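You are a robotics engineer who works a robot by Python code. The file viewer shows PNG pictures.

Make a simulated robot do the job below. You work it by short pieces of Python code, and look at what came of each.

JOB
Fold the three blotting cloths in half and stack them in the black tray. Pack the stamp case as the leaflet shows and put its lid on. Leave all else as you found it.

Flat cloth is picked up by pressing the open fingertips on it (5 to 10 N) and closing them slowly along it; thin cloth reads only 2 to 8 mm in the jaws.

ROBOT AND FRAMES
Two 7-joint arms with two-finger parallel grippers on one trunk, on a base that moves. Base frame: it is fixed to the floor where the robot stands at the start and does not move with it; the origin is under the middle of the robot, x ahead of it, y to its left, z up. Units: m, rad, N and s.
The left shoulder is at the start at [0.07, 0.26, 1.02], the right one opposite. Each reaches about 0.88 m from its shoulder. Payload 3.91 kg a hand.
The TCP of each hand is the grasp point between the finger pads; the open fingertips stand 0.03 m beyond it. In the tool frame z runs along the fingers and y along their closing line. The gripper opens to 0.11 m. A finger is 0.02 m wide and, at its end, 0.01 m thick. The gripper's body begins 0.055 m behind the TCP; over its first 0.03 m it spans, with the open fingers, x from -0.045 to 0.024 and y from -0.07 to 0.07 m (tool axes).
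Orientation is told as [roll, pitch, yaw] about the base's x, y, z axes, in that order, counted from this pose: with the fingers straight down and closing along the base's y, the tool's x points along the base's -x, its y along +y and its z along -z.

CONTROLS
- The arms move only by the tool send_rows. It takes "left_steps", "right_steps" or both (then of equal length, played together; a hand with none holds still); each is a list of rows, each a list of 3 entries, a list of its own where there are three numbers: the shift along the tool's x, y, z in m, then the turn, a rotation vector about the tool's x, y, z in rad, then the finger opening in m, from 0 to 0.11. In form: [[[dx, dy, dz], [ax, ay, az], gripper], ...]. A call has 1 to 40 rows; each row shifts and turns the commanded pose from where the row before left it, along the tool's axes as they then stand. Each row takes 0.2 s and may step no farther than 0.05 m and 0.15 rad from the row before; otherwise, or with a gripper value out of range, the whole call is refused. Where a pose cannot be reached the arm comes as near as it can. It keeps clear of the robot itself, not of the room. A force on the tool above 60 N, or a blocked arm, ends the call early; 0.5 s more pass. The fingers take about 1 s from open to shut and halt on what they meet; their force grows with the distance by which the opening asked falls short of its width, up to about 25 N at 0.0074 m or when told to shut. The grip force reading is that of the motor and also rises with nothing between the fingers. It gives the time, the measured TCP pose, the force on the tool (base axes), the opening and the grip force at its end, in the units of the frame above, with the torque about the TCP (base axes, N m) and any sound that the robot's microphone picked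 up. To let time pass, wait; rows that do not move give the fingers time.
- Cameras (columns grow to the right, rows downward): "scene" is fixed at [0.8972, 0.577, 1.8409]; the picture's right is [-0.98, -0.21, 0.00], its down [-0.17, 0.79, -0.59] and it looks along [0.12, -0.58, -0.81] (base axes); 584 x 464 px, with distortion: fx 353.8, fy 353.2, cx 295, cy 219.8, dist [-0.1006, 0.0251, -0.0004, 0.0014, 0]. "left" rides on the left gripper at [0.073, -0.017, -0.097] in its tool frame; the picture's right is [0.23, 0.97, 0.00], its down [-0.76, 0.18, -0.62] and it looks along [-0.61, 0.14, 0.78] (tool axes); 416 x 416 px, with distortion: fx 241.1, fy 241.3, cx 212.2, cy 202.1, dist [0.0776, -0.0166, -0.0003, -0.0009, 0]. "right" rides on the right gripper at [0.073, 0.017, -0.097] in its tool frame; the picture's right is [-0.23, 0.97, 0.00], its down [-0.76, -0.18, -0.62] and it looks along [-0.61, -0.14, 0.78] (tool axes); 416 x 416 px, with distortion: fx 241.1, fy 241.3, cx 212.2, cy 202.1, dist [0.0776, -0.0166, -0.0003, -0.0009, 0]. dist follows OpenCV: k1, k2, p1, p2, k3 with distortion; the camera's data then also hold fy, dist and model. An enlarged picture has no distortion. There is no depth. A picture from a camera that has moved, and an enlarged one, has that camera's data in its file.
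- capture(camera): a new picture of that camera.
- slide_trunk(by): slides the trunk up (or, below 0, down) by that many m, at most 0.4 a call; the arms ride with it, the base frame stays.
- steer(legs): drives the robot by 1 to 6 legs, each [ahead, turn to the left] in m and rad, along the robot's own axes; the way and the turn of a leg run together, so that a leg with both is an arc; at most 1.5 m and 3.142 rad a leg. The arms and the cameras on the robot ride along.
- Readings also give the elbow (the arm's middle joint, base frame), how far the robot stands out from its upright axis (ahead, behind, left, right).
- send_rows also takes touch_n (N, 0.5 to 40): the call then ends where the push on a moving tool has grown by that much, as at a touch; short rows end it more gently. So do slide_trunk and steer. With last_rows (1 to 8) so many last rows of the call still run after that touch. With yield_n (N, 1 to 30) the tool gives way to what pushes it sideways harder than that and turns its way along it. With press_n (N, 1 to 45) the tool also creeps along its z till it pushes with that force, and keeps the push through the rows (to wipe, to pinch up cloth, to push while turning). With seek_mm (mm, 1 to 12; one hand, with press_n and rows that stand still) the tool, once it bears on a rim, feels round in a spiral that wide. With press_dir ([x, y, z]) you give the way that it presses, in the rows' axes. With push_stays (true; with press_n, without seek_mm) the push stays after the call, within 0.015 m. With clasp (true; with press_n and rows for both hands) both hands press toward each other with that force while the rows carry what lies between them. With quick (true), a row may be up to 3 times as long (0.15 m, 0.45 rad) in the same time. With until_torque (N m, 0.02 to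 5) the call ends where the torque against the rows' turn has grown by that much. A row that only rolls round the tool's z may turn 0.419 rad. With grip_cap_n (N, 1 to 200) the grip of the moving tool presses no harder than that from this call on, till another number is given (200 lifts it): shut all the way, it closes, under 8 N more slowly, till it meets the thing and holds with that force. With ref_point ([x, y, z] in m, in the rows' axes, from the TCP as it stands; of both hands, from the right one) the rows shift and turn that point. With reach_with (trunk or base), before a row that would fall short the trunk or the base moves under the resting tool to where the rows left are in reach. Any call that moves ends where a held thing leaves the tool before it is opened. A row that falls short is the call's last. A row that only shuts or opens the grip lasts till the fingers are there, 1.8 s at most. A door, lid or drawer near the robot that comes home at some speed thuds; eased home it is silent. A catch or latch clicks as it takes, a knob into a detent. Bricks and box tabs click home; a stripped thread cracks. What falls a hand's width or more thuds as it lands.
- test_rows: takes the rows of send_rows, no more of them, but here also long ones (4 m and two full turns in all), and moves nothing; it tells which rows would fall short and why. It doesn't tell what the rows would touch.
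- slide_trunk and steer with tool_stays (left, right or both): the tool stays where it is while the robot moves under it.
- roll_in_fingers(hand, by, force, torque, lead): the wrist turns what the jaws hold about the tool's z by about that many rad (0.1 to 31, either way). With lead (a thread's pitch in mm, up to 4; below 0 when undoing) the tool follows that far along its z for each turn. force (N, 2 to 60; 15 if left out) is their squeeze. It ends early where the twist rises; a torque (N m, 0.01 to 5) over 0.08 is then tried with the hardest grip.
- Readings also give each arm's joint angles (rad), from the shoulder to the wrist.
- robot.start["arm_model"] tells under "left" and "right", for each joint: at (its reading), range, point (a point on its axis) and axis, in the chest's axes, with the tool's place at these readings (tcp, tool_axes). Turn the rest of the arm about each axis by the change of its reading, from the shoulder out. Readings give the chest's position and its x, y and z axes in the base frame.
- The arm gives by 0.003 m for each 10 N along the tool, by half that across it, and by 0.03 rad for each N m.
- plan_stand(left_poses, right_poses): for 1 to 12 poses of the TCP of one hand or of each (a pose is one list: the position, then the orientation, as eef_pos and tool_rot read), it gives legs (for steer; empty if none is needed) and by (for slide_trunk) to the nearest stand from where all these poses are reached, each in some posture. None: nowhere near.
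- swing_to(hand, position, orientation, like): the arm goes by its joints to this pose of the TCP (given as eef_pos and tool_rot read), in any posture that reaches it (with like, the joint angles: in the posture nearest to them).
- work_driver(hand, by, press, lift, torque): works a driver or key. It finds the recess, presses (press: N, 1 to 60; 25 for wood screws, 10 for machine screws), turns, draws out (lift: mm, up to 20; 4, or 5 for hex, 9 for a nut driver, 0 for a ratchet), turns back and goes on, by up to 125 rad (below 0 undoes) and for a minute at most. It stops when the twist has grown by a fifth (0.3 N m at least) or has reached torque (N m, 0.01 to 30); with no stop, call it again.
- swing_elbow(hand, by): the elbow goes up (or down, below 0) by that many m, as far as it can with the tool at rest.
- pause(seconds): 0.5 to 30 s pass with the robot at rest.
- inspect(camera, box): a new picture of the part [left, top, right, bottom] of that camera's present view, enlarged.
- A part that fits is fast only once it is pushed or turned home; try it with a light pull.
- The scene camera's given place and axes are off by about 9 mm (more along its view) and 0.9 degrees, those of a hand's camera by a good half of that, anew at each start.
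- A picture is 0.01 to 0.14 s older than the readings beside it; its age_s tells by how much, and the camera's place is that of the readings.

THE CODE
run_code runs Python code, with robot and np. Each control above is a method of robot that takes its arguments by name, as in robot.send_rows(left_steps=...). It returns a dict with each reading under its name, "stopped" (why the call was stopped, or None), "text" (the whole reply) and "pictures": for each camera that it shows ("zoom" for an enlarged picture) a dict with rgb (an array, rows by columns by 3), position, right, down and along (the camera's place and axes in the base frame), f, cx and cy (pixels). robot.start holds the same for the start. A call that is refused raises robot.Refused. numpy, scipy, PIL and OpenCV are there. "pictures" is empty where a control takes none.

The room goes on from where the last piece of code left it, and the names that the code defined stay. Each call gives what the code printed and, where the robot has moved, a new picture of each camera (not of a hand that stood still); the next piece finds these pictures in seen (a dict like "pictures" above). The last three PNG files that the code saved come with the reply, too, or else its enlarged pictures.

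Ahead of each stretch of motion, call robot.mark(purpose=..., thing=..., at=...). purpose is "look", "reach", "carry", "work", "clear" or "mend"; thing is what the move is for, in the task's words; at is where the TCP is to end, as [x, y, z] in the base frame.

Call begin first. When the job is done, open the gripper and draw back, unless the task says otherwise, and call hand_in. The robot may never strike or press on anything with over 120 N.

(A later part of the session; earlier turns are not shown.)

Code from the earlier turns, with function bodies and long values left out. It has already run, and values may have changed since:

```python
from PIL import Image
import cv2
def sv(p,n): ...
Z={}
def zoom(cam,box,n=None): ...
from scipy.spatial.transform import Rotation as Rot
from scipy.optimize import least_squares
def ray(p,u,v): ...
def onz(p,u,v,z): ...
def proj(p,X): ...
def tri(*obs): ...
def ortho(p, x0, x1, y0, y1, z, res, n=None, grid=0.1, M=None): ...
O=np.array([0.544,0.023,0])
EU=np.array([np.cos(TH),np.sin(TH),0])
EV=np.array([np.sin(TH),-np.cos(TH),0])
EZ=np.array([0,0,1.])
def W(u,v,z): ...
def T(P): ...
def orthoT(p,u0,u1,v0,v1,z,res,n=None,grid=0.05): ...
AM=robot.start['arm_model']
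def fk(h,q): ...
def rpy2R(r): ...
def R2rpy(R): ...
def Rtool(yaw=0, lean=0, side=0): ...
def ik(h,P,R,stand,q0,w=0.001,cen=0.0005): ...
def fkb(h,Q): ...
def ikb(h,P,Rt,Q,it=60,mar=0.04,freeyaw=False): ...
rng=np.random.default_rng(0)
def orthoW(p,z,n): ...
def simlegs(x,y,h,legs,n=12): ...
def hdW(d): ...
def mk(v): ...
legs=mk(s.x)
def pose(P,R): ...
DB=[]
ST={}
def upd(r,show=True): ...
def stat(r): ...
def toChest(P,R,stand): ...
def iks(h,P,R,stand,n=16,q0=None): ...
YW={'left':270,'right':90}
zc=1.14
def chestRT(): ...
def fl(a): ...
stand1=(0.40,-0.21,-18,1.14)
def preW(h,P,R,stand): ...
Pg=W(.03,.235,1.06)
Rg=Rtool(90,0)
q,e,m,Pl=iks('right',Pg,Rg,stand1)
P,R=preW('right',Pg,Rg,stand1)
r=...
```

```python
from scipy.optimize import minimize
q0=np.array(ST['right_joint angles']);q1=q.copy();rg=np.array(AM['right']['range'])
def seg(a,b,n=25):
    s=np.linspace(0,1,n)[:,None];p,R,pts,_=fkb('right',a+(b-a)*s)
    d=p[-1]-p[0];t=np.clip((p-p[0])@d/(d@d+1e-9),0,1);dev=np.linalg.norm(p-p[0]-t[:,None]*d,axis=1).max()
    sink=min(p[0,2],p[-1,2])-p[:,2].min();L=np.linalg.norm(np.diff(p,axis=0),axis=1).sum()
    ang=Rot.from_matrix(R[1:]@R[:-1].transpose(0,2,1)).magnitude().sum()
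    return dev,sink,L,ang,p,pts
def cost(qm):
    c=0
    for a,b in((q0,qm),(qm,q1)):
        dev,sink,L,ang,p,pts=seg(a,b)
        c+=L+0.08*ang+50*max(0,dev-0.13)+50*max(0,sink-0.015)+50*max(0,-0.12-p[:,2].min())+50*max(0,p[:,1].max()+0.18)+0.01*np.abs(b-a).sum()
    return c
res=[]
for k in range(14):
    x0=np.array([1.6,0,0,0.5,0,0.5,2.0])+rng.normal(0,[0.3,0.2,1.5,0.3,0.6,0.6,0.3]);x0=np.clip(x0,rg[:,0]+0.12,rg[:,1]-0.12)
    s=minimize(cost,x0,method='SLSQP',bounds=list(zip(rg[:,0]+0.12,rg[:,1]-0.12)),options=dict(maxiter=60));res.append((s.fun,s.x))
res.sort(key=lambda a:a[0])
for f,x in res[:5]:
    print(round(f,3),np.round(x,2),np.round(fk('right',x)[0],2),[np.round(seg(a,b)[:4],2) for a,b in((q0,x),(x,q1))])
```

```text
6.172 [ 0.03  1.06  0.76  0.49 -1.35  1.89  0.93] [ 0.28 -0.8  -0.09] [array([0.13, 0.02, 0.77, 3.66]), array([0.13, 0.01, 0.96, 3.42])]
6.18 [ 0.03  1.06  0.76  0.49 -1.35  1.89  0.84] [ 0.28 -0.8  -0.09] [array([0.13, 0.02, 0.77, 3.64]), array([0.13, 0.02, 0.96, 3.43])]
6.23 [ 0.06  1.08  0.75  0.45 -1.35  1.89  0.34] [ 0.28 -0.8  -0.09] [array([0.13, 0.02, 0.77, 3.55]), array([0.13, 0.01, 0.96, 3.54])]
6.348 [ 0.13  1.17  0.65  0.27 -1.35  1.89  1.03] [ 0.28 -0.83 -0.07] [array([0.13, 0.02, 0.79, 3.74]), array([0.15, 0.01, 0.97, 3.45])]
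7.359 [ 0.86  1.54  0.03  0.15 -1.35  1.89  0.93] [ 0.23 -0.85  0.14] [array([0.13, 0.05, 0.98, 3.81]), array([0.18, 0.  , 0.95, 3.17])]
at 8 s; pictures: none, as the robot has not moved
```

```python
from scipy.spatial.transform import Slerp
def cur(h): return np.array(ST[h+'_eef_pos']),rpy2R(ST[h+'_tool_rot'])
def torows(P,R,poses):
    rows=[]
    for Pn,Rn,w in poses:
        rows.append([fl(R.T@(Pn-P)),fl(Rot.from_matrix(R.T@Rn).as_rotvec()),float(w)]);P,R=Pn,Rn
    return rows
def lin(P0,R0_,P1,R1,w,n):
    sl=Slerp([0,1],Rot.from_matrix([R0_,R1]));return [(P0+(P1-P0)*s,sl(s).as_matrix(),w) for s in np.linspace(0,1,n+1)[1:]]
C,Rc=chestRT();P0,Rr=cur('right')
for tgt in [(0.54,-0.21,-0.08),(0.6,-0.1,-0.08)]:
    rows=torows(P0,Rr,lin(P0,Rr,C+Rc@np.array(tgt),R,0.04,15))
    print(robot.test_rows(right_steps=rows)['text'])
def cost2(x):
    c=0;qa,qb=x[:7],x[7:]
    for a,b in((q0,qa),(qa,qb),(qb,q1)):
        dev,sink,L,ang,p,pts=seg(a,b,17)
        c+=L+0.08*ang+20*max(0,dev-0.12)+20*max(0,sink-0.02)+20*max(0,-0.14-p[:,2].min())+20*max(0,p[:,1].max()+0.18)+0.01*np.abs(b-a).sum()
    return c
res=[];bd=list(zip(rg[:,0]+0.12,rg[:,1]-0.12))*2
for k in range(6):
    x0=np.r_[1.7,0,2.0,0.3,0,0.2,2.5,1.7,0,-1.7,0.3,0,0.2,1.5]+rng.normal(0,0.2,14);x0=np.clip(x0,*np.array(bd).T)
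    s=minimize(cost2,x0,method='SLSQP',bounds=bd,options=dict(maxiter=80));res.append((s.fun,s.x))
res.sort(key=lambda a:a[0])
for f,x in res[:4]:
    qa,qb=x[:7],x[7:]
    print(round(f,3),np.round(qa,2),np.round(qb,2),np.round(fk('right',qa)[0],2),np.round(fk('right',qb)[0],2),[np.round(seg(a,b)[:4],2) for a,b in((q0,qa),(qa,qb),(qb,q1))])
```

```text
right hand would fall short: row 10, 11, 12, 13, 14, 15 (row 10: the arm would meet the robot's body; short by 0.006 m and 0.052 rad; another posture of the arm reaches the last pose; with reach_with the robot looks for a place from which the rows are in reach)
right hand would fall short: row 8, 9, 10, 11, 12, 13, 14 (row 8: the arm would meet the robot's body; short by 0.022 m and 0.122 rad; another posture of the arm reaches the last pose; with reach_with the robot looks for a place from which the rows are in reach)
2.044 [ 1.51  0.17  2.41  0.17 -0.15 -0.43  0.99] [ 1.56  0.17 -2.32  0.17  0.01 -0.32  2.27] [ 0.92 -0.44 -0.03] [ 0.94 -0.39 -0.02] [array([0.12, 0.  , 0.53, 3.07]), array([0.01, 0.  , 0.06, 3.46]), array([0.12, 0.02, 0.53, 2.52])]
2.076 [ 1.63  0.15  1.46  0.6  -0.91  1.79  1.41] [ 1.06  1.3  -0.48  0.47 -1.35  1.89  0.81] [ 0.52 -0.63  0.09] [ 0.42 -0.73  0.07] [array([0.09, 0.01, 0.39, 1.48]), array([0.12, 0.  , 0.29, 2.46]), array([0.11, 0.  , 0.68, 2.76])]
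2.233 [ 1.27  0.3   2.21  0.15 -1.34 -0.02  0.63] [ 1.89  0.55 -1.8   0.19 -0.58  1.42  0.93] [ 0.69 -0.64  0.  ] [ 0.76 -0.41  0.11] [array([0.1 , 0.01, 0.5 , 3.08]), array([0.12, 0.  , 0.51, 2.68]), array([0.12, 0.  , 0.45, 1.53])]
2.236 [ 1.42  0.32  2.44  0.15 -0.68 -0.76  1.18] [ 1.59  0.6  -1.88  0.15 -0.47  1.45  1.57] [ 0.82 -0.57  0.02] [ 0.74 -0.47 -0.1 ] [array([0.09, 0.02, 0.51, 3.18]), array([0.12, 0.  , 0.42, 3.33]), array([0.12, 0.  , 0.44, 1.76])]
at 8 s; pictures: scene
```

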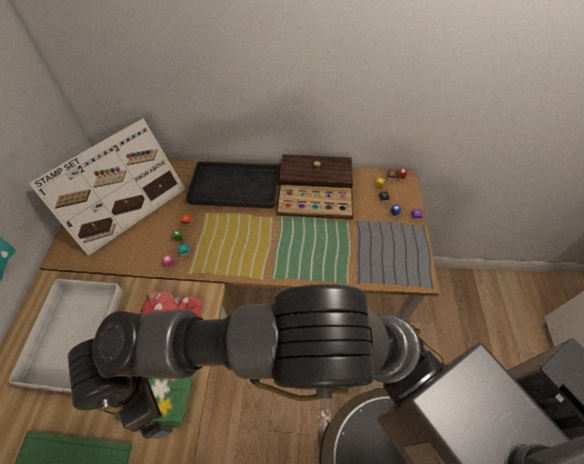

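```python
def swingq(h,qq):
    p,Rl,_=fk(h,qq);C,Rc=chestRT()
    try:
        r=upd(robot.swing_to(hand=h,position=fl(C+Rc@p),orientation=fl(R2rpy(Rc@Rl)),like=fl(qq)));return r
    except robot.Refused as ex:
        print('refused',np.round(qq,2),ex);return None
qa,qb=res[0][1][:7].copy(),res[0][1][7:].copy()
qb[6]=1.3;qa[6]=2.0
done=None
for s_ in (0.7,0.45,0.2,0.0):
    done=swingq('right',qb+(q1-qb)*s_)
    if done: break
print(done is not None, s_)
```

```text
refused [ 2.09  0.31 -2.25  1.24 -0.8   0.35  1.04] it found no way there; nothing moved
t=16.5 stopped: None
  left [ 0.3249 -0.7313  1.0902] rot [ 0.1  0.  45. ] F [-0.3, 0.2, 0.0] w 0.11 g 0.0 q [ 2.69  0.05 -2.25  2.11 -0.5   0.71 -2.66]
  right [ 0.8886 -0.7692  1.0495] rot [-49.4 -17.  128.6] F [-0.2, 0.0, -0.6] w 0.11 g 0.0 q [ 1.88  0.28 -2.19  0.85 -0.56  0.08  1.07]
  base [ 0.0501 -0.4612] hd 126.1 chest z 1.1396
True 0.45
at 17 s; pictures: scene, right
```

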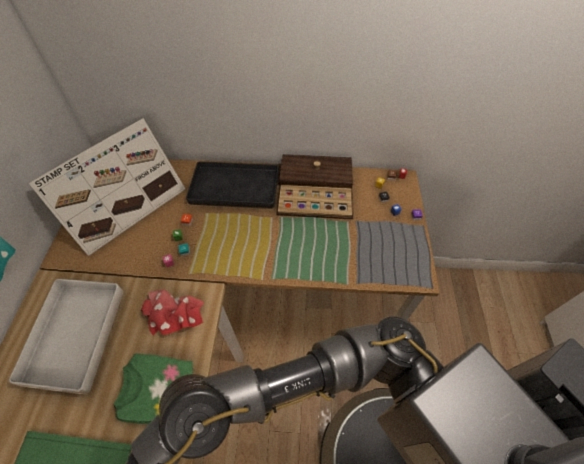

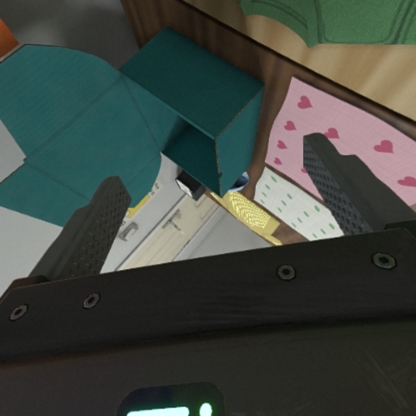

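```python
def ease(s,a=0.2):
    # trapezoid speed profile
    s=np.asarray(s,float);v=1/(1-a)
    return np.where(s<a,v*s*s/(2*a),np.where(s>1-a,1-v*(1-s)**2/(2*a),v*(s-a/2)))
def sample(fs,vmax=0.04,amax=0.14,nmin=2,a=0.2):
    # fs: dict hand->f(s)=(P,R,w)
    for n in range(nmin,200):
        ss=ease(np.linspace(0,1,n+1),a) if a else np.linspace(0,1,n+1);ok=True;out={}
        for h,f in fs.items():
            ps=[f(float(np.clip(s,0,1))) for s in ss];out[h]=ps[1:]
            P=np.array([p[0] for p in ps]);R=np.array([p[1] for p in ps])
            if np.linalg.norm(np.diff(P,axis=0),axis=1).max()>vmax or Rot.from_matrix(R[1:]@R[:-1].transpose(0,2,1)).magnitude().max()>amax: ok=False;break
        if ok:return out
def mkrows(poses): return {h+'_steps':torows(*cur(h),ps) for h,ps in poses.items()}
def test(poses):
    t=robot.test_rows(**mkrows(poses))['text'];print('test:',len(list(poses.values())[0]),'rows:',t);return 'fall short' not in t
def send(poses,show=True,**kw):
    r=upd(robot.send_rows(**mkrows(poses),**kw),show)
    if show:
        for h,ps in poses.items():
            P,R=cur(h);print('  err',h,np.round(T(P)-T(ps[-1][0]),4),round(np.degrees(Rot.from_matrix(R@ps[-1][1].T).magnitude()),2))
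    return r
def fline(h,P1,R1,w1,spin=None):
    P0,R0_=cur(h);w0=ST[h+'_width']
    if spin is None: rv=Rot.from_matrix(R1@R0_.T).as_rotvec();fr=lambda s:Rot.from_rotvec(rv*s).as_matrix()@R0_
    else:
        rv=Rot.from_matrix(R1@(Rot.from_euler('z',spin).as_matrix()@R0_).T).as_rotvec();fr=lambda s:Rot.from_rotvec(rv*s).as_matrix()@Rot.from_euler('z',spin*s).as_matrix()@R0_
    return lambda s:(P0+(P1-P0)*s,fr(s),w1)
Pr,Rr=preW('right',W(.025,.235,1.04),Rtool(90),stand1);Pl_,Rl_=preW('left',W(.245,.24,1.04),Rtool(270),stand1)
ps=sample({'left':fline('left',Pl_,Rl_,0.03,spin=np.radians(288)),'right':fline('right',Pr,Rr,0.03)},amax=0.148,a=0.1)
if test(ps): r=send(ps)
```

```text
test: 38 rows: every row is in reach
t=24.4 stopped: None
  left [ 0.4415 -0.7312  1.0387] rot [ -0.2  -0.2 -27.2] F [0.0, 0.1, 0.0] w 0.03 g 0.2 q [ 2.18 -0.03 -1.9   1.64 -1.18  0.59  2.  ]
  right [ 0.6157 -0.5973  1.0394] rot [  0.    0.3 152.9] F [0.0, 0.2, 0.0] w 0.03 g 0.1 q [ 2.25  0.4  -2.16  1.72 -1.2   0.56  0.92]
  base [ 0.0501 -0.4612] hd 126.1 chest z 1.1393
  err left [ 0.0008 -0.0002 -0.0008] 0.29
  err right [-0.0002  0.0006 -0.0001] 0.29
at 24 s; pictures: scene, right, left
```

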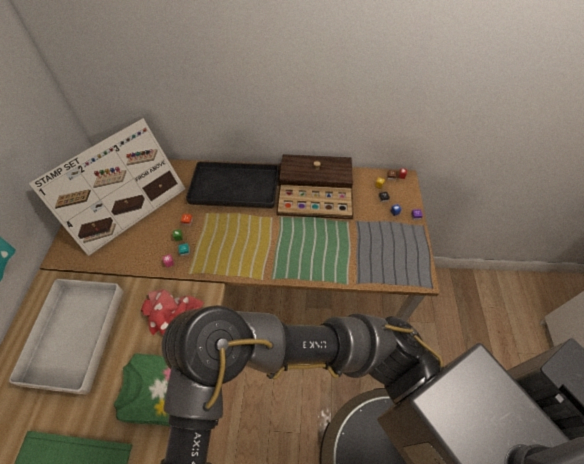

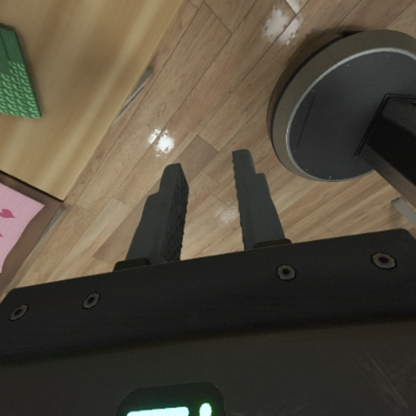

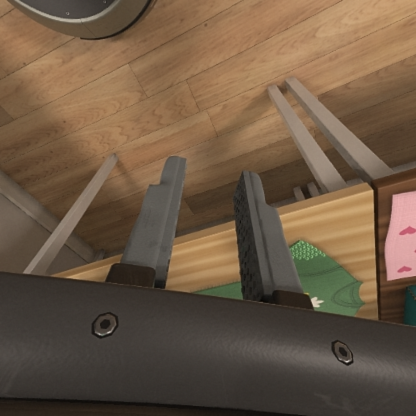

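```python
def legs_to(u,v,hd,f=0.5,x0=(0.3,0.3)):
    x,y,h=ST['robot x, y, heading'];g=W(u,v,0)[:2];dt=(hdW(hd)-h+np.pi)%(2*np.pi)-np.pi
    mk=lambda a:[[a[0],dt*f],[a[1],dt*(1-f)]]
    s=least_squares(lambda a:simlegs(x,y,h,mk(a))[-1,:2]-g,x0);return [fl(l) for l in mk(s.x)],s.cost
L,c=legs_to(0.40,-0.21,-18,f=0.74);print(L,c)
path=simlegs(*ST['robot x, y, heading'],L);print(np.round(np.c_[T(np.c_[path[:,:2],path[:,0]*0])[:,:2],np.degrees(path[:,2]-hdW(0))][1::2],3))
r=upd(robot.steer(legs=[L[0]]))
DB+= [r['pictures']['left'],r['pictures']['right']]
```

```text
[[0.4223912635556872, -1.8605370691272352], [0.14577992263746523, -0.6537022134771366]] 1.0019050540159816e-17
[[  0.113  -0.493 108.288]
 [  0.182  -0.505  90.522]
 [  0.251  -0.495  72.755]
 [  0.314  -0.464  54.988]
 [  0.365  -0.415  37.221]
 [  0.398  -0.353  19.454]
 [  0.405  -0.33   13.212]
 [  0.409  -0.306   6.97 ]
 [  0.411  -0.282   0.727]
 [  0.41   -0.257  -5.515]
 [  0.406  -0.233 -11.758]
 [  0.4    -0.21  -18.   ]]
t=29.7 stopped: None
  left [0.552  0.1018 1.0385] rot [  -0.3   -0.2 -133.7] F [0.0, 0.0, 0.2] w 0.03 g 0.1 q [ 2.18 -0.03 -1.89  1.64 -1.18  0.59  2.  ]
  right [0.3747 0.2322 1.0394] rot [ 0.   0.3 46.5] F [-0.1, -0.1, -0.2] w 0.03 g 0.1 q [ 2.25  0.4  -2.16  1.71 -1.2   0.56  0.92]
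  base [ 0.4023 -0.3515] hd 19.7 chest z 1.1393
Traceback (most recent call last):
  File "code21", line 8, in <module>
    DB+= [r['pictures']['left'],r['pictures']['right']]
          ~~~~~~~~~~~~~^^^^^^^^
KeyError: 'left'
at 30 s; pictures: scene, right, left
```

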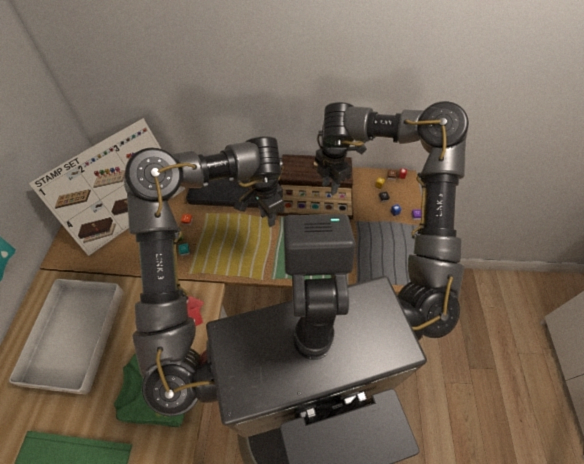

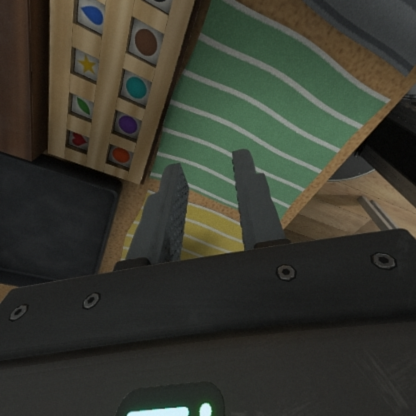

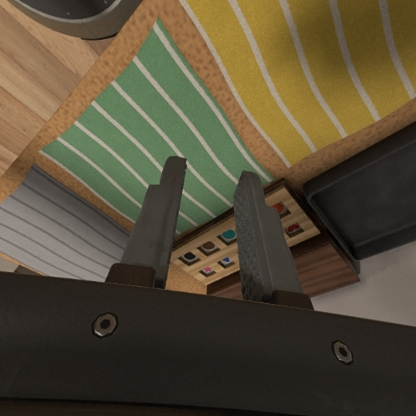

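```python
def tag(p,c):
    if c!='scene': p['tcp'],p['R']=cur(c);p['w']=ST[c+'_width']
    p['cam']=c;p['t']=ST['time'];return p
def hi(c,k=3,store=True):
    Wd,Ht=(584,464) if c=='scene' else (416,416)
    base=robot.capture(camera=c)['pictures'][c]
    F=base['f']*k;out=np.zeros((Ht*k,Wd*k,3),np.uint8);cx=base['cx']*k;cy=base['cy']*k
    best=np.full(out.shape[:2],-1.0,np.float32)
    for i in range(k):
        for j in range(k):
            m=8;box=[max(0,int(j*Wd/k-m)),max(0,int(i*Ht/k-m)),min(Wd,int((j+1)*Wd/k+m)),min(Ht,int((i+1)*Ht/k+m))]
            z=robot.inspect(camera=c,box=box)['pictures']['zoom'];s=F/z['f']
            A=np.array([[s,0,cx-s*z['cx']],[0,s,cy-s*z['cy']]]);hh,ww=z['rgb'].shape[:2]
            yy,xx=np.mgrid[:hh,:ww];wt=np.minimum(np.minimum(xx,ww-1-xx),np.minimum(yy,hh-1-yy)).astype(np.float32)+1
            im=cv2.warpAffine(z['rgb'],A,(Wd*k,Ht*k),flags=cv2.INTER_CUBIC);wt=cv2.warpAffine(wt,A,(Wd*k,Ht*k),flags=cv2.INTER_LINEAR)
            mk=(wt>best)&(wt>1);out[mk]=im[mk];best[mk]=wt[mk]
    p=dict(rgb=out,f=F,cx=cx,cy=cy,**{a:np.array(z[a]) for a in('position','right','down','along')});tag(p,c)
    if store: DB.append(p)
    return p
pl=hi('left');pr=hi('right');sv(pl,'l.png');sv(pr,'r.png')
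print(pl['position'],pl['R'].T@(pl['position']-pl['tcp']),pr['R'].T@(pr['position']-pr['tcp']))
L,c=legs_to(0.40,-0.21,-18,f=0.5,x0=(0.07,0.07));print(L,c)
if max(abs(L[0][0]),abs(L[1][0]))<0.13: r=upd(robot.steer(legs=L))
```

```text
[1.1437 0.0707 1.1359] [ 0.0729 -0.017  -0.0975] [ 0.0726  0.0165 -0.0974]
[[0.05881385743169133, -0.328619641302186], [0.08521148569967049, -0.328619641302186]] 3.170663121194031e-20
t=32.9 stopped: None
  left [0.2449 0.2425 1.0391] rot [  -0.2   -0.2 -171.2] F [0.1, -0.1, 0.2] w 0.03 g 0.1 q [ 2.18 -0.03 -1.89  1.64 -1.18  0.59  2.  ]
  right [0.0252 0.238  1.04  ] rot [0.  0.3 9. ] F [0.2, 0.2, -0.3] w 0.03 g 0.1 q [ 2.25  0.4  -2.16  1.71 -1.2   0.56  0.92]
  base [ 0.3966 -0.2073] hd -17.9 chest z 1.1393
at 33 s; pictures: scene, right, left, l.png, r.png
```

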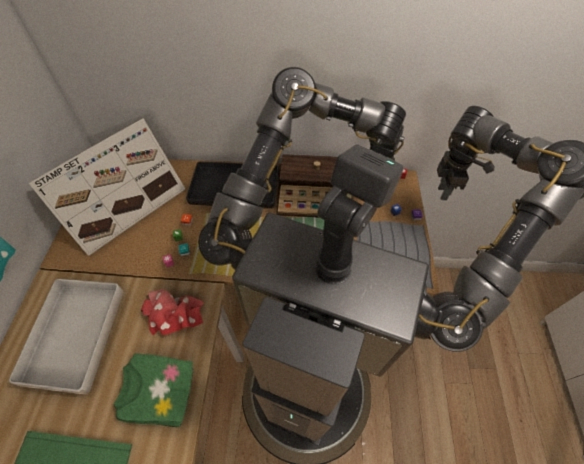

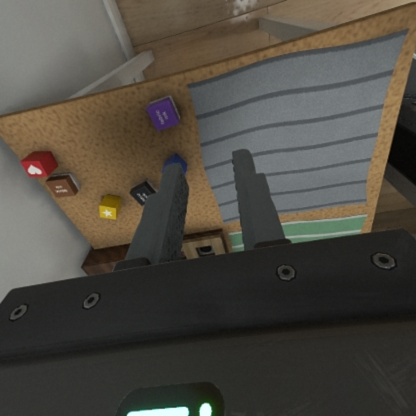

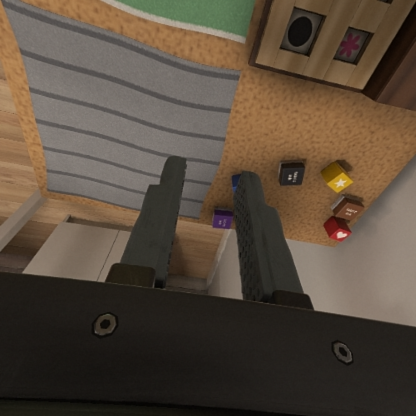

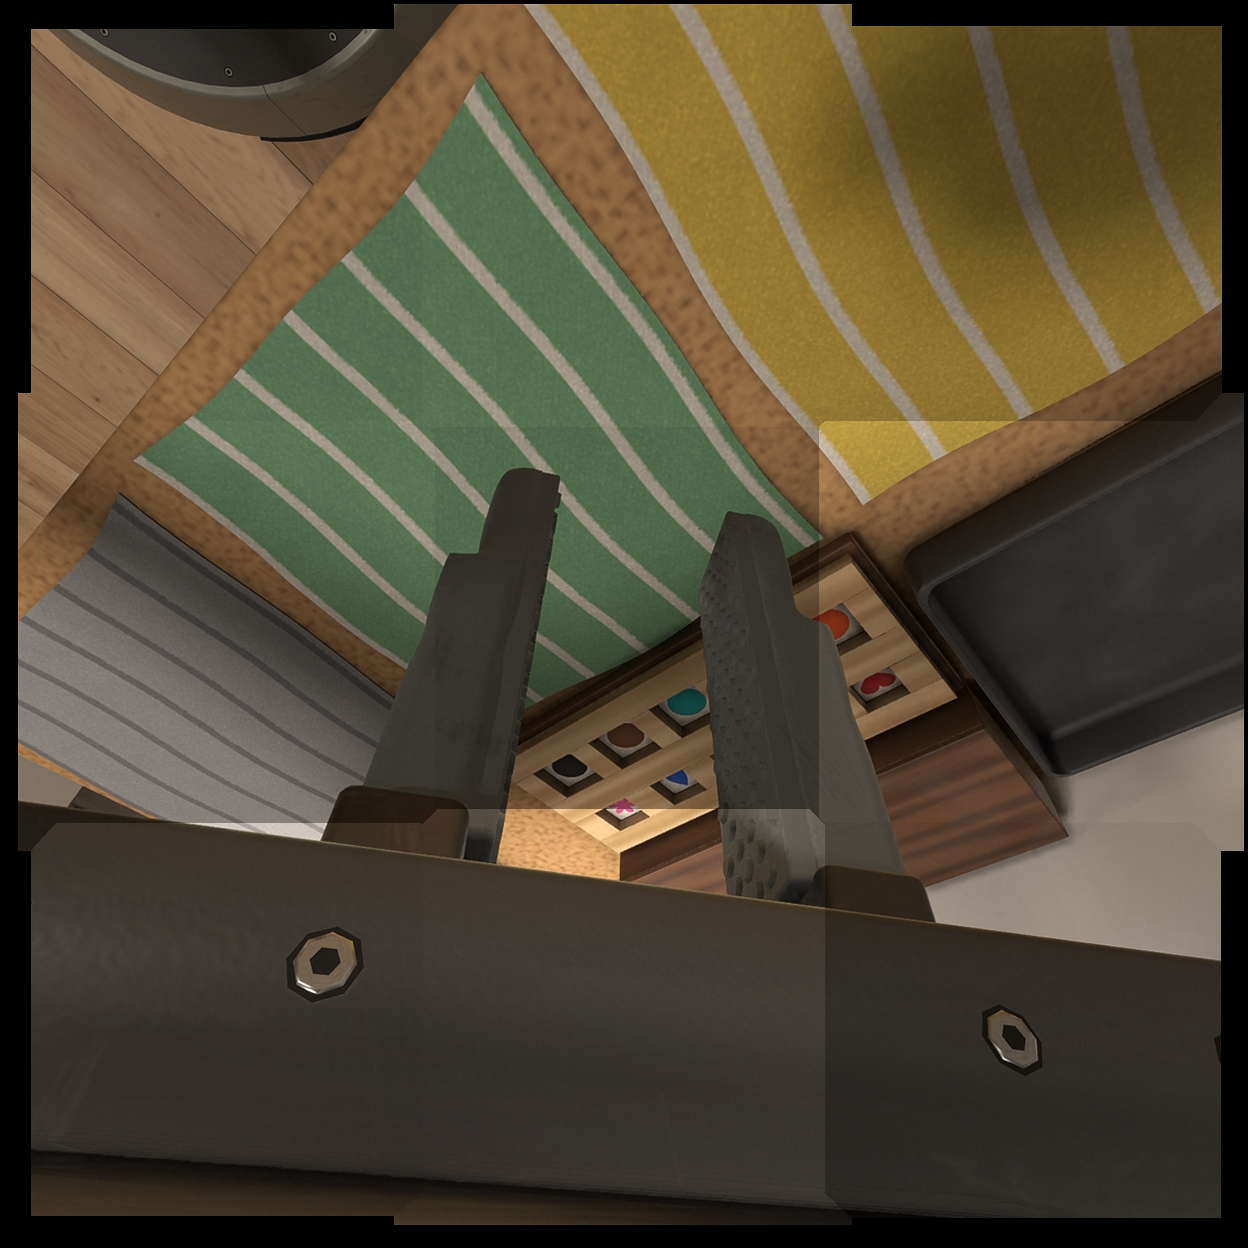

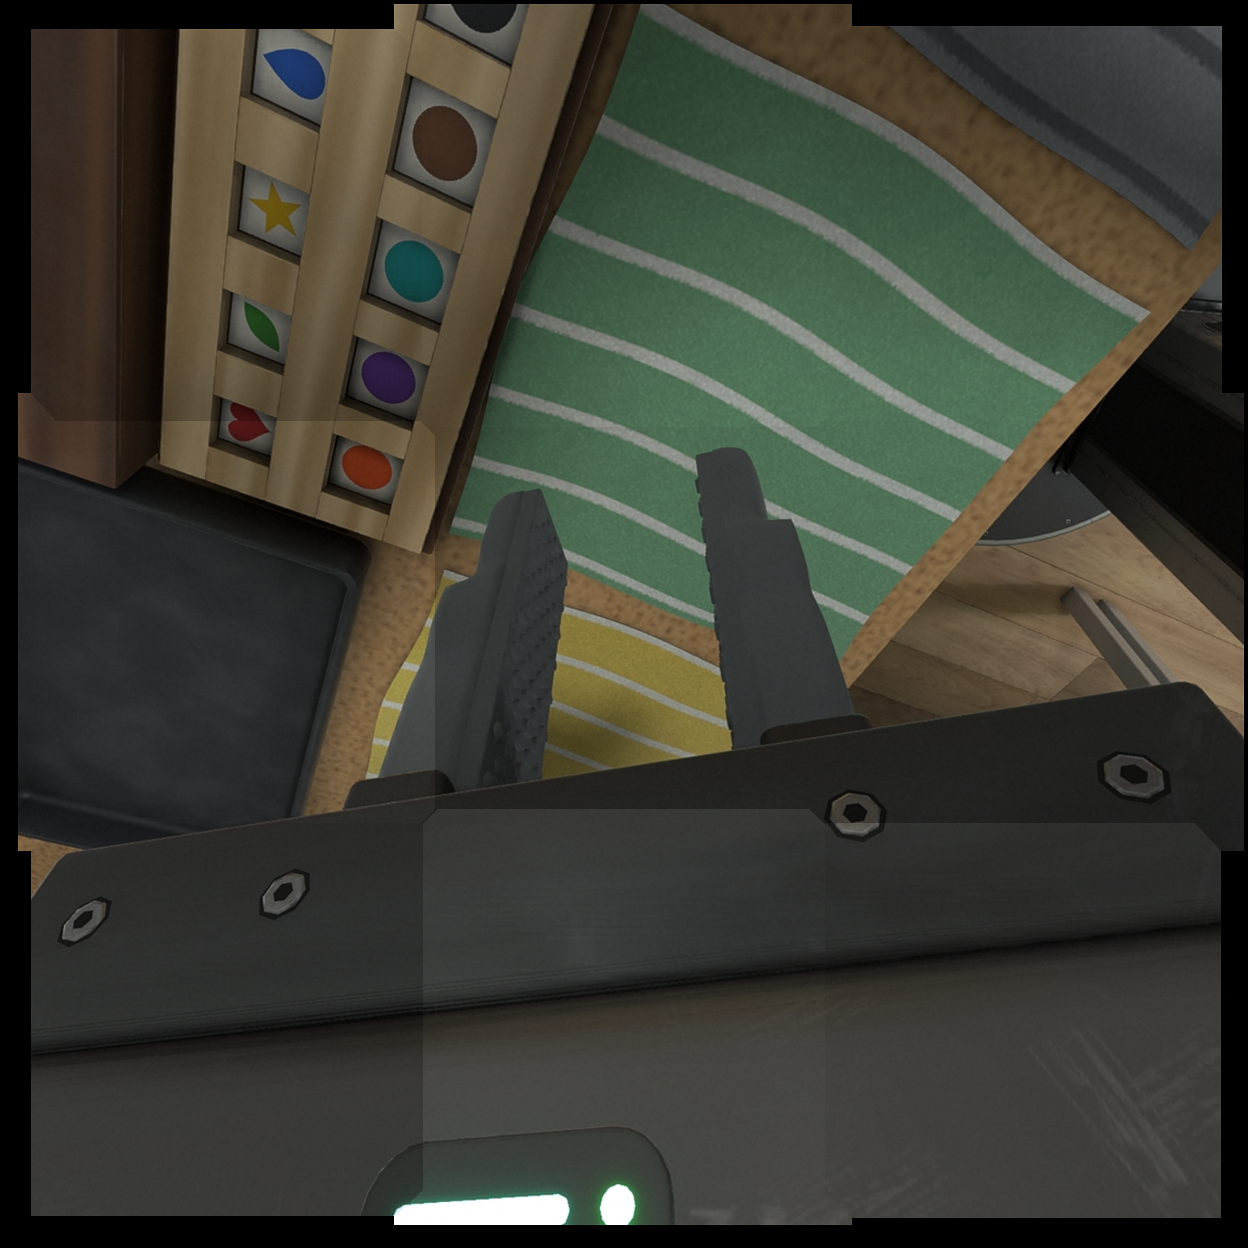

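```python
def hi(c,k=3,store=True):
    Wd,Ht=(584,464) if c=='scene' else (416,416)
    base=robot.capture(camera=c)['pictures'][c]
    F=base['f']*k;out=np.zeros((Ht*k,Wd*k,3),np.uint8);cx=base['cx']*k;cy=base['cy']*k
    K=np.array([[base['f'],0,base['cx']],[0,base['fy'],base['cy']],[0,0,1]]);K2=np.array([[F,0,cx],[0,F,cy],[0,0,1]])
    mx,my=cv2.initUndistortRectifyMap(K,np.array(base['dist']),None,K2,(Wd*k,Ht*k),cv2.CV_32FC1);ref=cv2.remap(base['rgb'],mx,my,cv2.INTER_LINEAR)
    best=np.full(out.shape[:2],-1.0,np.float32)
    for i in range(k):
        for j in range(k):
            m=8;box=[max(0,int(j*Wd/k-m)),max(0,int(i*Ht/k-m)),min(Wd,int((j+1)*Wd/k+m)),min(Ht,int((i+1)*Ht/k+m))]
            z=robot.inspect(camera=c,box=box)['pictures']['zoom'];s=F/z['f']
            A=np.array([[s,0,cx-s*z['cx']],[0,s,cy-s*z['cy']]]);hh,ww=z['rgb'].shape[:2]
            yy,xx=np.mgrid[:hh,:ww];wt=np.minimum(np.minimum(xx,ww-1-xx),np.minimum(yy,hh-1-yy)).astype(np.float32)+1
            im=cv2.warpAffine(z['rgb'],A,(Wd*k,Ht*k),flags=cv2.INTER_CUBIC);wt=cv2.warpAffine(wt,A,(Wd*k,Ht*k),flags=cv2.INTER_LINEAR)
            g=(wt>3)&(ref.sum(2)>10);gain=ref[g].mean(0)/np.maximum(im[g].mean(0),1)
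            im=np.clip(im*gain,0,255).astype(np.uint8)
            mk=(wt>best)&(wt>1);out[mk]=im[mk];best[mk]=wt[mk]
    p=dict(rgb=out,f=F,cx=cx,cy=cy,**{a:np.array(z[a]) for a in('position','right','down','along')});tag(p,c)
    if store: DB.append(p)
    return p
pl=hi('left');pr=hi('right')
a=orthoT(pl,-0.03,0.40,-0.02,0.56,0.81,0.0007);b=orthoT(pr,-0.03,0.40,-0.02,0.56,0.81,0.0007)
Image.fromarray(np.hstack([a,b])).save('o.png')
```

```text
at 33 s; pictures: o.png
```

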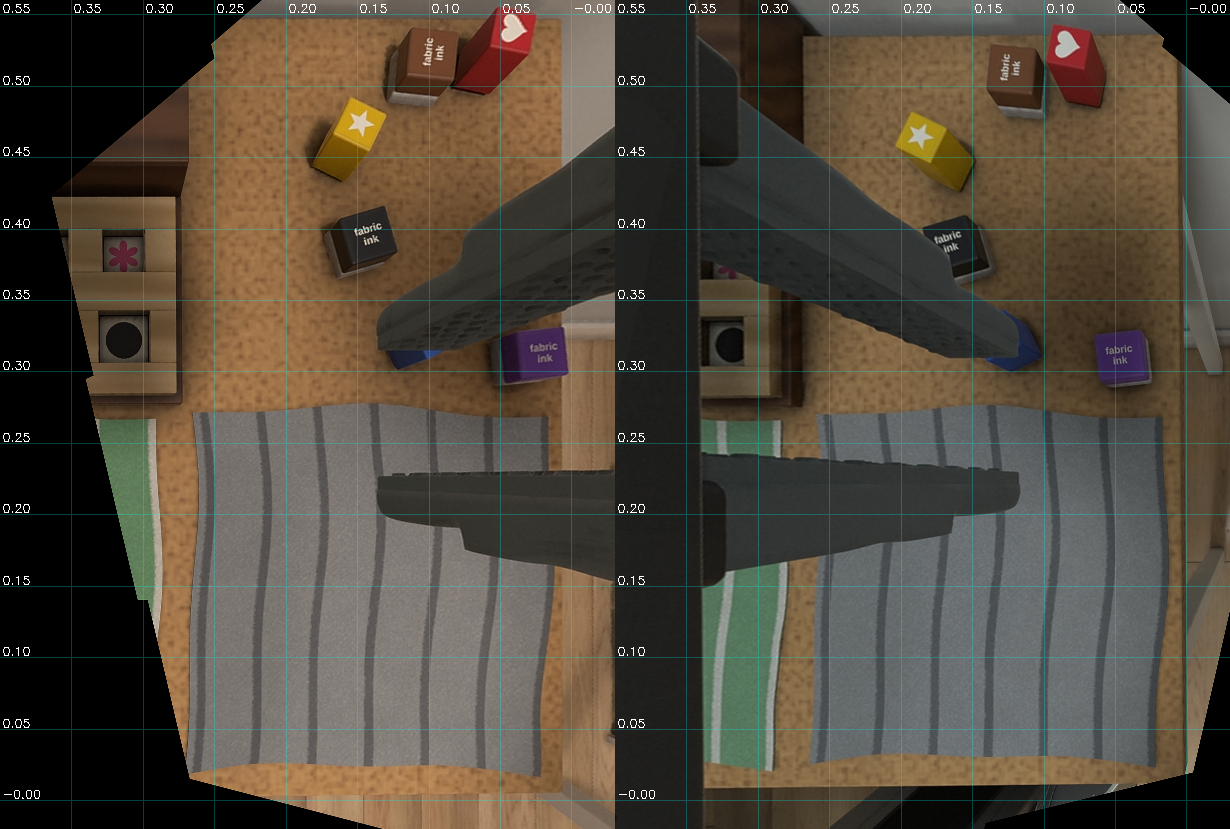

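```python
for n in ['all','case','g1','g2','cy','cg','ck','tray']: Z[n]['cam']='scene';Z[n]['t']=0
for n,c in(('r0','right'),('l0','left')):
    Z[n].update(cam=c,t=0,tcp=np.array(robot.start[c+'_eef_pos']),R=rpy2R(robot.start[c+'_tool_rot']),w=0.11)
CAL={c:np.zeros(6) for c in('left','right','scene')};ZT=0.81
def cal(p,x=None,d=None):
    x=CAL[p['cam']] if x is None else x
    R=p.get('R',np.eye(3));dR=Rot.from_rotvec(R@x[3:]).as_matrix();q=dict(p)
    q['position']=p['position']+R@x[:3]
    if d is not None: q['position']=q['position']+d[:3];dR=Rot.from_rotvec(d[3:]).as_matrix()@dR
    for a in('right','down','along'):q[a]=dR@p[a]
    return q
def patch(p,u,v,z,half,res):
    g=np.arange(-half,half+1)*res;U,V=np.meshgrid(u+g,v+g);P=O+U.reshape(-1,1)*EU+V.reshape(-1,1)*EV+z*EZ
    if ((P[0]-p['position'])@p['along'])<0.03: return None
    uv=proj(p,P).astype(np.float32)
    return cv2.remap(p['rgb'],uv[:,0].reshape(U.shape),uv[:,1].reshape(U.shape),cv2.INTER_LINEAR)
def iscork(im):
    f=cv2.blur(im,(5,5)).astype(float)+1e-3;return (f[...,0]>55)&(f[...,1]/f[...,0]>0.56)&(f[...,1]/f[...,0]<0.80)&(f[...,2]/f[...,0]>0.25)&(f[...,2]/f[...,0]<0.58)
def hp(im,s=8):
    g=np.log(im.astype(np.float32).sum(2)+20);return cv2.GaussianBlur(g,(0,0),1.3)-cv2.GaussianBlur(g,(0,0),s)
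def ncc(a,b):
    c=cv2.matchTemplate(b,a,cv2.TM_CCOEFF_NORMED);_,m,_,(x,y)=cv2.minMaxLoc(c)
    if not(0<x<c.shape[1]-1 and 0<y<c.shape[0]-1):return 0,0,0
    sx=(c[y,x-1]-c[y,x+1])/(2*(c[y,x-1]-2*m+c[y,x+1]));sy=(c[y-1,x]-c[y+1,x])/(2*(c[y-1,x]-2*m+c[y+1,x]))
    return m,x+sx-(c.shape[1]-1)/2,y+sy-(c.shape[0]-1)/2
def onplane(u,v):
    if 0.255<u<0.92 and v>0.262: return False
    return 0.015<u<1.0 and 0.012<v<0.53
def corkobs(ims,srch=24,res=0.0005,half=20,thr=0.7,step=0.012):
    cs=[cal(p) for p in ims];obs=[]
    for u in np.arange(0.018,1.0,step):
        for v in np.arange(0.014,0.535,step):
            if not onplane(u,v):continue
            ok=[]
            for i,p in enumerate(cs):
                X=W(u,v,ZT);d=(X-p['position'])@p['along']
                if d<0.05:continue
                uv=proj(p,X)[0]
                if not(5<uv[0]<p['rgb'].shape[1]-5 and 5<uv[1]<p['rgb'].shape[0]-5):continue
                px=p['rgb'][int(uv[1]),int(uv[0])].astype(float)
                if px[0]<45 or px[2]>0.7*px[0] or px[1]>0.9*px[0]:continue
                b=patch(p,u,v,ZT,half+srch,res)
                if b is None: continue
                ok.append((d/p['f'],i,b,iscork(b[srch:-srch,srch:-srch]).mean()))
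            good=sorted([o for o in ok if o[3]>0.97],key=lambda o:o[0])
            if not good or len(ok)<2:continue
            a=hp(good[0][2])[srch:-srch,srch:-srch];L=[(good[0][1],proj(cs[good[0][1]],W(u,v,ZT))[0])]
            for o in ok:
                if o[1]==good[0][1]:continue
                m,dx,dy=ncc(a,hp(o[2]))
                if m>thr:L.append((o[1],proj(cs[o[1]],W(u+dx*res,v+dy*res,ZT))[0]))
            if len(L)>1:obs.append(((u,v),L))
    return obs
IM=[Z[n] for n in['case','g1','g2','cy','cg','ck','tray','r0','l0']]+DB
obs=corkobs(IM,thr=0.62);print(len(obs));cnt=np.zeros((len(IM),len(IM)),int)
for _,L in obs:
    for i,_ in L[1:]:cnt[L[0][0],i]+=1
print(cnt)
```

```text
373
[[  0   0   0   0   0   0   0   0   0   0   0   0   1]
 [  0   0   0   0   0   9   0  87   0   0   0  90  97]
 [  0   0   0  37   0   0   7   0   0   0   0   0   0]
 [  0   0   0   0   0   0   0   0   0   0   0   0   0]
 [  0   0   0   7   0   9   2   0   0  10   1   9   1]
 [  0   0   0   0   0   0   0   0   0   0   0   2   2]
 [  0   0   0   0   0   0   0   0   0   0   2   0   0]
 [  0   0   0   0   0   0   0   0   0   0   0   0   0]
 [  0   0   0   0   0   0   0   0   0   0   0   0   0]
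 [  0   0   0   6  15   7   0   0   0   0   9   0   5]
 [  0   0   0   0   0   0   0   0   0   0   0   0   0]
 [ 31 107   0   0   3  28   0  47   5  24   0   0  63]
 [  0  17   0   0   0   0   0  20   0   0   0   5   0]]
at 33 s; pictures: none, as the robot has not moved
```

```python
def rays_b(p,uv):
    d=np.outer((uv[:,0]-p['cx'])/p['f'],p['right'])+np.outer((uv[:,1]-p['cy'])/p['f'],p['down'])+p['along'];return d
def BA(IM,obs,zprior=(0.81,0.005),extra=None,sp=0.0005,sr=0.0012,verbose=True):
    global ZT
    hand=[i for i,p in enumerate(IM) if p['cam']!='scene'];hi_={i:k for k,i in enumerate(hand)}
    I=np.array([i for _,L in obs for i,_ in L]);UV=np.array([uv for _,L in obs for _,uv in L]);J=np.array([j for j,(_,L) in enumerate(obs) for _ in L])
    sig=np.array([0.0005 if IM[i]['cam']=='scene' else 0.0003 for i in I]);wt=1/sig**2
    names=['left','right','scene']
    def cams(x): return [cal(p,x[6*names.index(p['cam']):][:6],x[19+6*hi_[i]:][:6] if i in hi_ else None) for i,p in enumerate(IM)]
    def f(x,raw=False):
        cs=cams(x);X=np.zeros((len(I),2))
        for i,p in enumerate(cs):
            m=I==i
            if m.any(): d=rays_b(p,UV[m]);X[m]=p['position'][:2]+d[:,:2]*((x[18]-p['position'][2])/d[:,2])[:,None]
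        M=np.stack([np.bincount(J,X[:,k]*wt)/np.bincount(J,wt) for k in(0,1)],1);e=X-M[J]
        if raw:return e
        e=e/sig[:,None];n=np.linalg.norm(e,axis=1,keepdims=True)+1e-9;e=e*np.sqrt(np.log1p(n**2))/n
        pr=np.r_[x[:18]/np.r_[[.003]*3,[.005]*3,[.003]*3,[.005]*3,[.007]*3,[.009]*3],(x[18]-zprior[0])/zprior[1],x[19:]/np.tile([sp]*3+[sr]*3,len(hand))]
        ex=extra(x,cs) if extra else []
        return np.r_[0.5*e.ravel(),pr,ex]
    x0=np.r_[CAL['left'],CAL['right'],CAL['scene'],ZT,np.zeros(6*len(hand))]
    s=least_squares(f,x0,x_scale=1e-3,max_nfev=40);x=s.x
    sd=np.sqrt(np.diag(np.linalg.inv(s.jac.T@s.jac)))
    for k,n in enumerate(names):
        CAL[n]=x[6*k:6*k+6].copy()
        if verbose:print(n,np.round(CAL[n]*1e3,1),'+-',np.round(sd[6*k:6*k+6]*1e3,1))
    ZT=x[18]
    for i in hand: IM[i]['d']=x[19+6*hi_[i]:][:6].copy()
    e=np.linalg.norm(f(x,True),axis=1)
    if verbose:print('ZT %.4f +- %.4f'%(ZT,sd[18]),'median err mm',np.median(e)*1e3,'90%',np.percentile(e,90)*1e3);print(np.round(x[19:].reshape(-1,6)*1e3,1))
def C_(p): return cal(p,None,p.get('d'))
BA(IM,obs)
pl,pr=DB[-2:]
a=orthoT(C_(pl),-0.03,0.40,-0.02,0.56,ZT+.002,0.0007);b=orthoT(C_(pr),-0.03,0.40,-0.02,0.56,ZT+.002,0.0007)
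Image.fromarray(np.hstack([a,b])).save('o.png')
# where do the nominal fingertips project
def tipshow(p,n):
    q=C_(p);im=p['rgb'].copy()
    for sy in(-1,1):
        for x in(-.01,0,.01):
            for dy in(0,.01):
                for zz in (0.03,0.0):
                    uv=proj(q,p['tcp']+p['R']@[x,sy*(p['w']/2+dy),zz])[0];cv2.circle(im,tuple(int(round(a)) for a in uv),2,(255,0,0) if zz else (0,255,0),-1)
    return cv2.resize(im[400:750,400:850],None,fx=1.5,fy=1.5)
Image.fromarray(np.hstack([tipshow(pl,0),tipshow(pr,0)])).save('t.png')
```

```text
left [ 1.4  0.7  5.2  4.  -8.   1.4] +- [1.1 0.9 1.9 1.3 1.3 1.9]
right [ 3.4  2.9 -7.2 -0.2  1.7  3.9] +- [1.  0.9 1.9 1.2 1.4 2. ]
scene [ 3.8  1.3 -1.2  0.2  3.7  7.7] +- [2.1 1.7 2.8 1.2 1.3 1.9]
ZT 0.8052 +- 0.0020 median err mm 0.07432682200030385 90% 0.27797799123089434
[[ 0.2  0.2  0.   0.9 -0.2 -0.1]
 [ 0.  -0.1  0.  -0.1 -0.2 -0.1]
 [ 0.1  0.2  0.1 -0.8 -0.1  0.1]
 [-0.  -0.1 -0.  -0.2  0.1  0.1]
 [-0.2 -0.2 -0.3  0.8 -0.1 -0.1]
 [-0.2 -0.1  0.2 -0.9 -0.  -0.2]]
at 33 s; pictures: o.png, t.png
```

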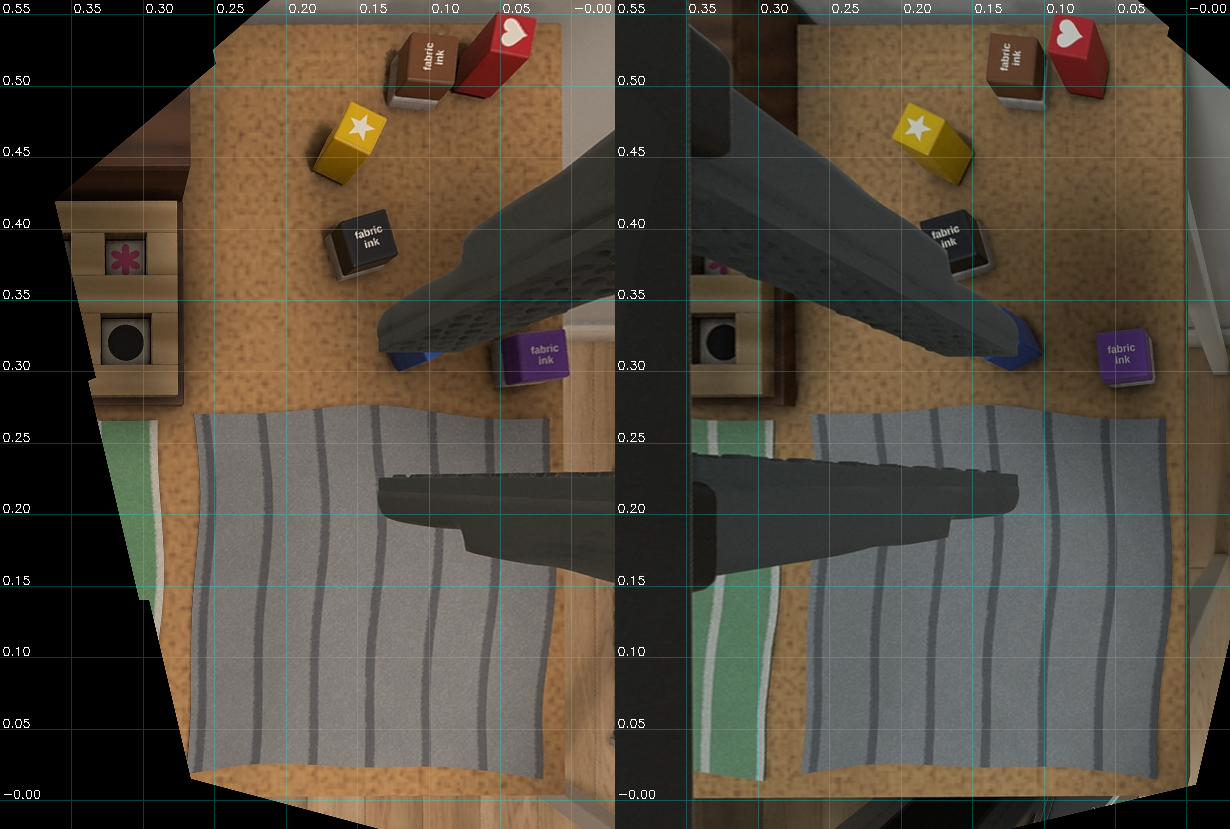

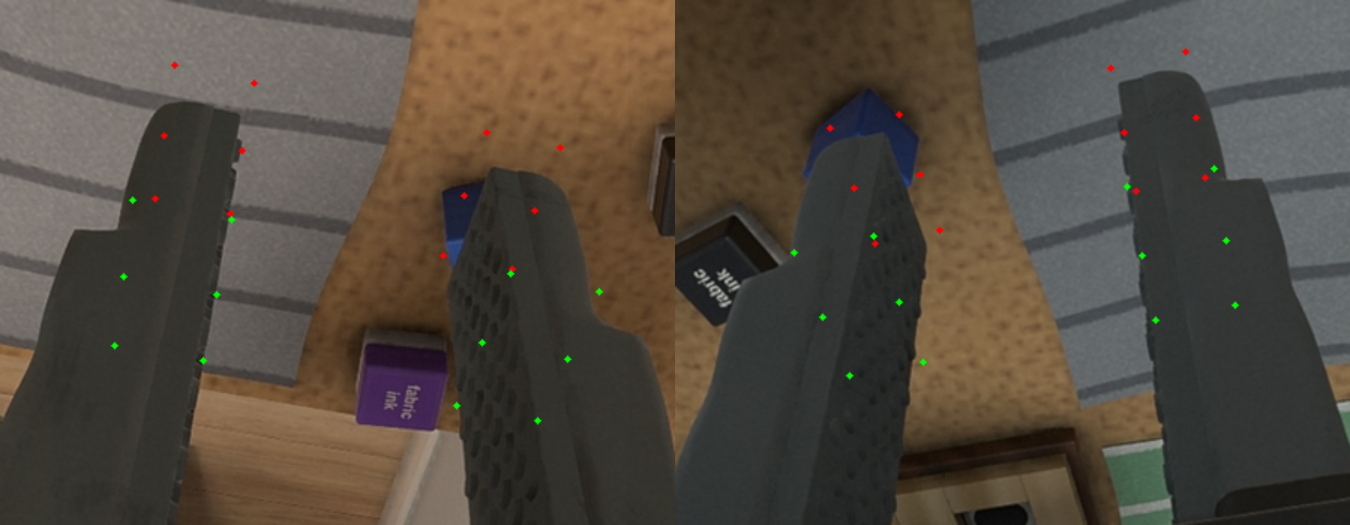

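```python
robot.mark(purpose='reach',thing='grey blotting cloth',at=fl(W(0.249,0.243,0.84)))
ps=sample({'left':fline('left',W(0.249,0.243,0.852),Rtool(270),0.04),'right':fline('right',W(0.028,0.239,0.852),Rtool(90),0.04)},vmax=0.03,a=0.3)
if test(ps): r=send(ps)
pl=hi('left');pr=hi('right')
IM+=[pl,pr];obs=corkobs(IM,thr=0.62,srch=12);print(len(obs));BA(IM,obs)
a=orthoT(C_(pl),0.15,0.35,0.15,0.35,ZT+.002,0.0004,grid=0.02);b=orthoT(C_(pr),-0.06,0.14,0.15,0.35,ZT+.002,0.0004,grid=0.02)
Image.fromarray(np.hstack([a[:500,:500],b[:500,:500]])).save('o.png')
```

```text
test: 9 rows: every row is in reach
t=35.1 stopped: None
  left [0.2489 0.2433 0.8515] rot [  -0.2   -0.2 -171.2] F [-0.1, -0.1, 0.1] w 0.0399 g 0.0 q [ 1.84 -0.07 -2.06  1.67 -1.03  0.22  2.05]
  right [0.0279 0.2396 0.8521] rot [ 0.1 -0.1  8.6] F [-0.2, 0.0, -0.3] w 0.0401 g 0.1 q [ 1.86  0.42 -2.17  1.72 -1.06  0.19  0.96]
  base [ 0.3966 -0.2073] hd -17.9 chest z 1.1396
  err left [-0.0001  0.0003 -0.0005] 0.25
  err right [-0.0001  0.0006  0.0001] 0.22
338
left [ 1.3  0.9  5.4  4.6 -7.9  1.5] +- [1.  0.9 1.9 1.2 1.1 1.9]
right [ 3.5  2.7 -7.3 -0.2  2.2  3.7] +- [1.  0.9 1.9 1.1 1.3 1.9]
scene [ 3.5  1.2 -1.   0.4  3.7  7.9] +- [2.1 1.5 2.8 1.3 1.4 1.9]
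ZT 0.8051 +- 0.0020 median err mm 0.06880001351491395 90% 0.22005044300818424
[[ 0.2  0.3  0.   1.1 -0.3 -0.1]
 [ 0.  -0.1  0.1 -0.1 -0.2 -0.1]
 [ 0.1  0.2  0.1 -0.8  0.   0.2]
 [ 0.  -0.  -0.  -0.1  0.1 -0.1]
 [-0.2 -0.1 -0.2  0.5  0.1 -0.1]
 [-0.2  0.   0.1 -0.8 -0.1 -0.3]
 [ 0.1 -0.  -0.2  0.3 -0.3 -0.1]
 [-0.  -0.2  0.1 -0.4  0.2  0.2]]
at 35 s; pictures: scene, right, left, o.png
```

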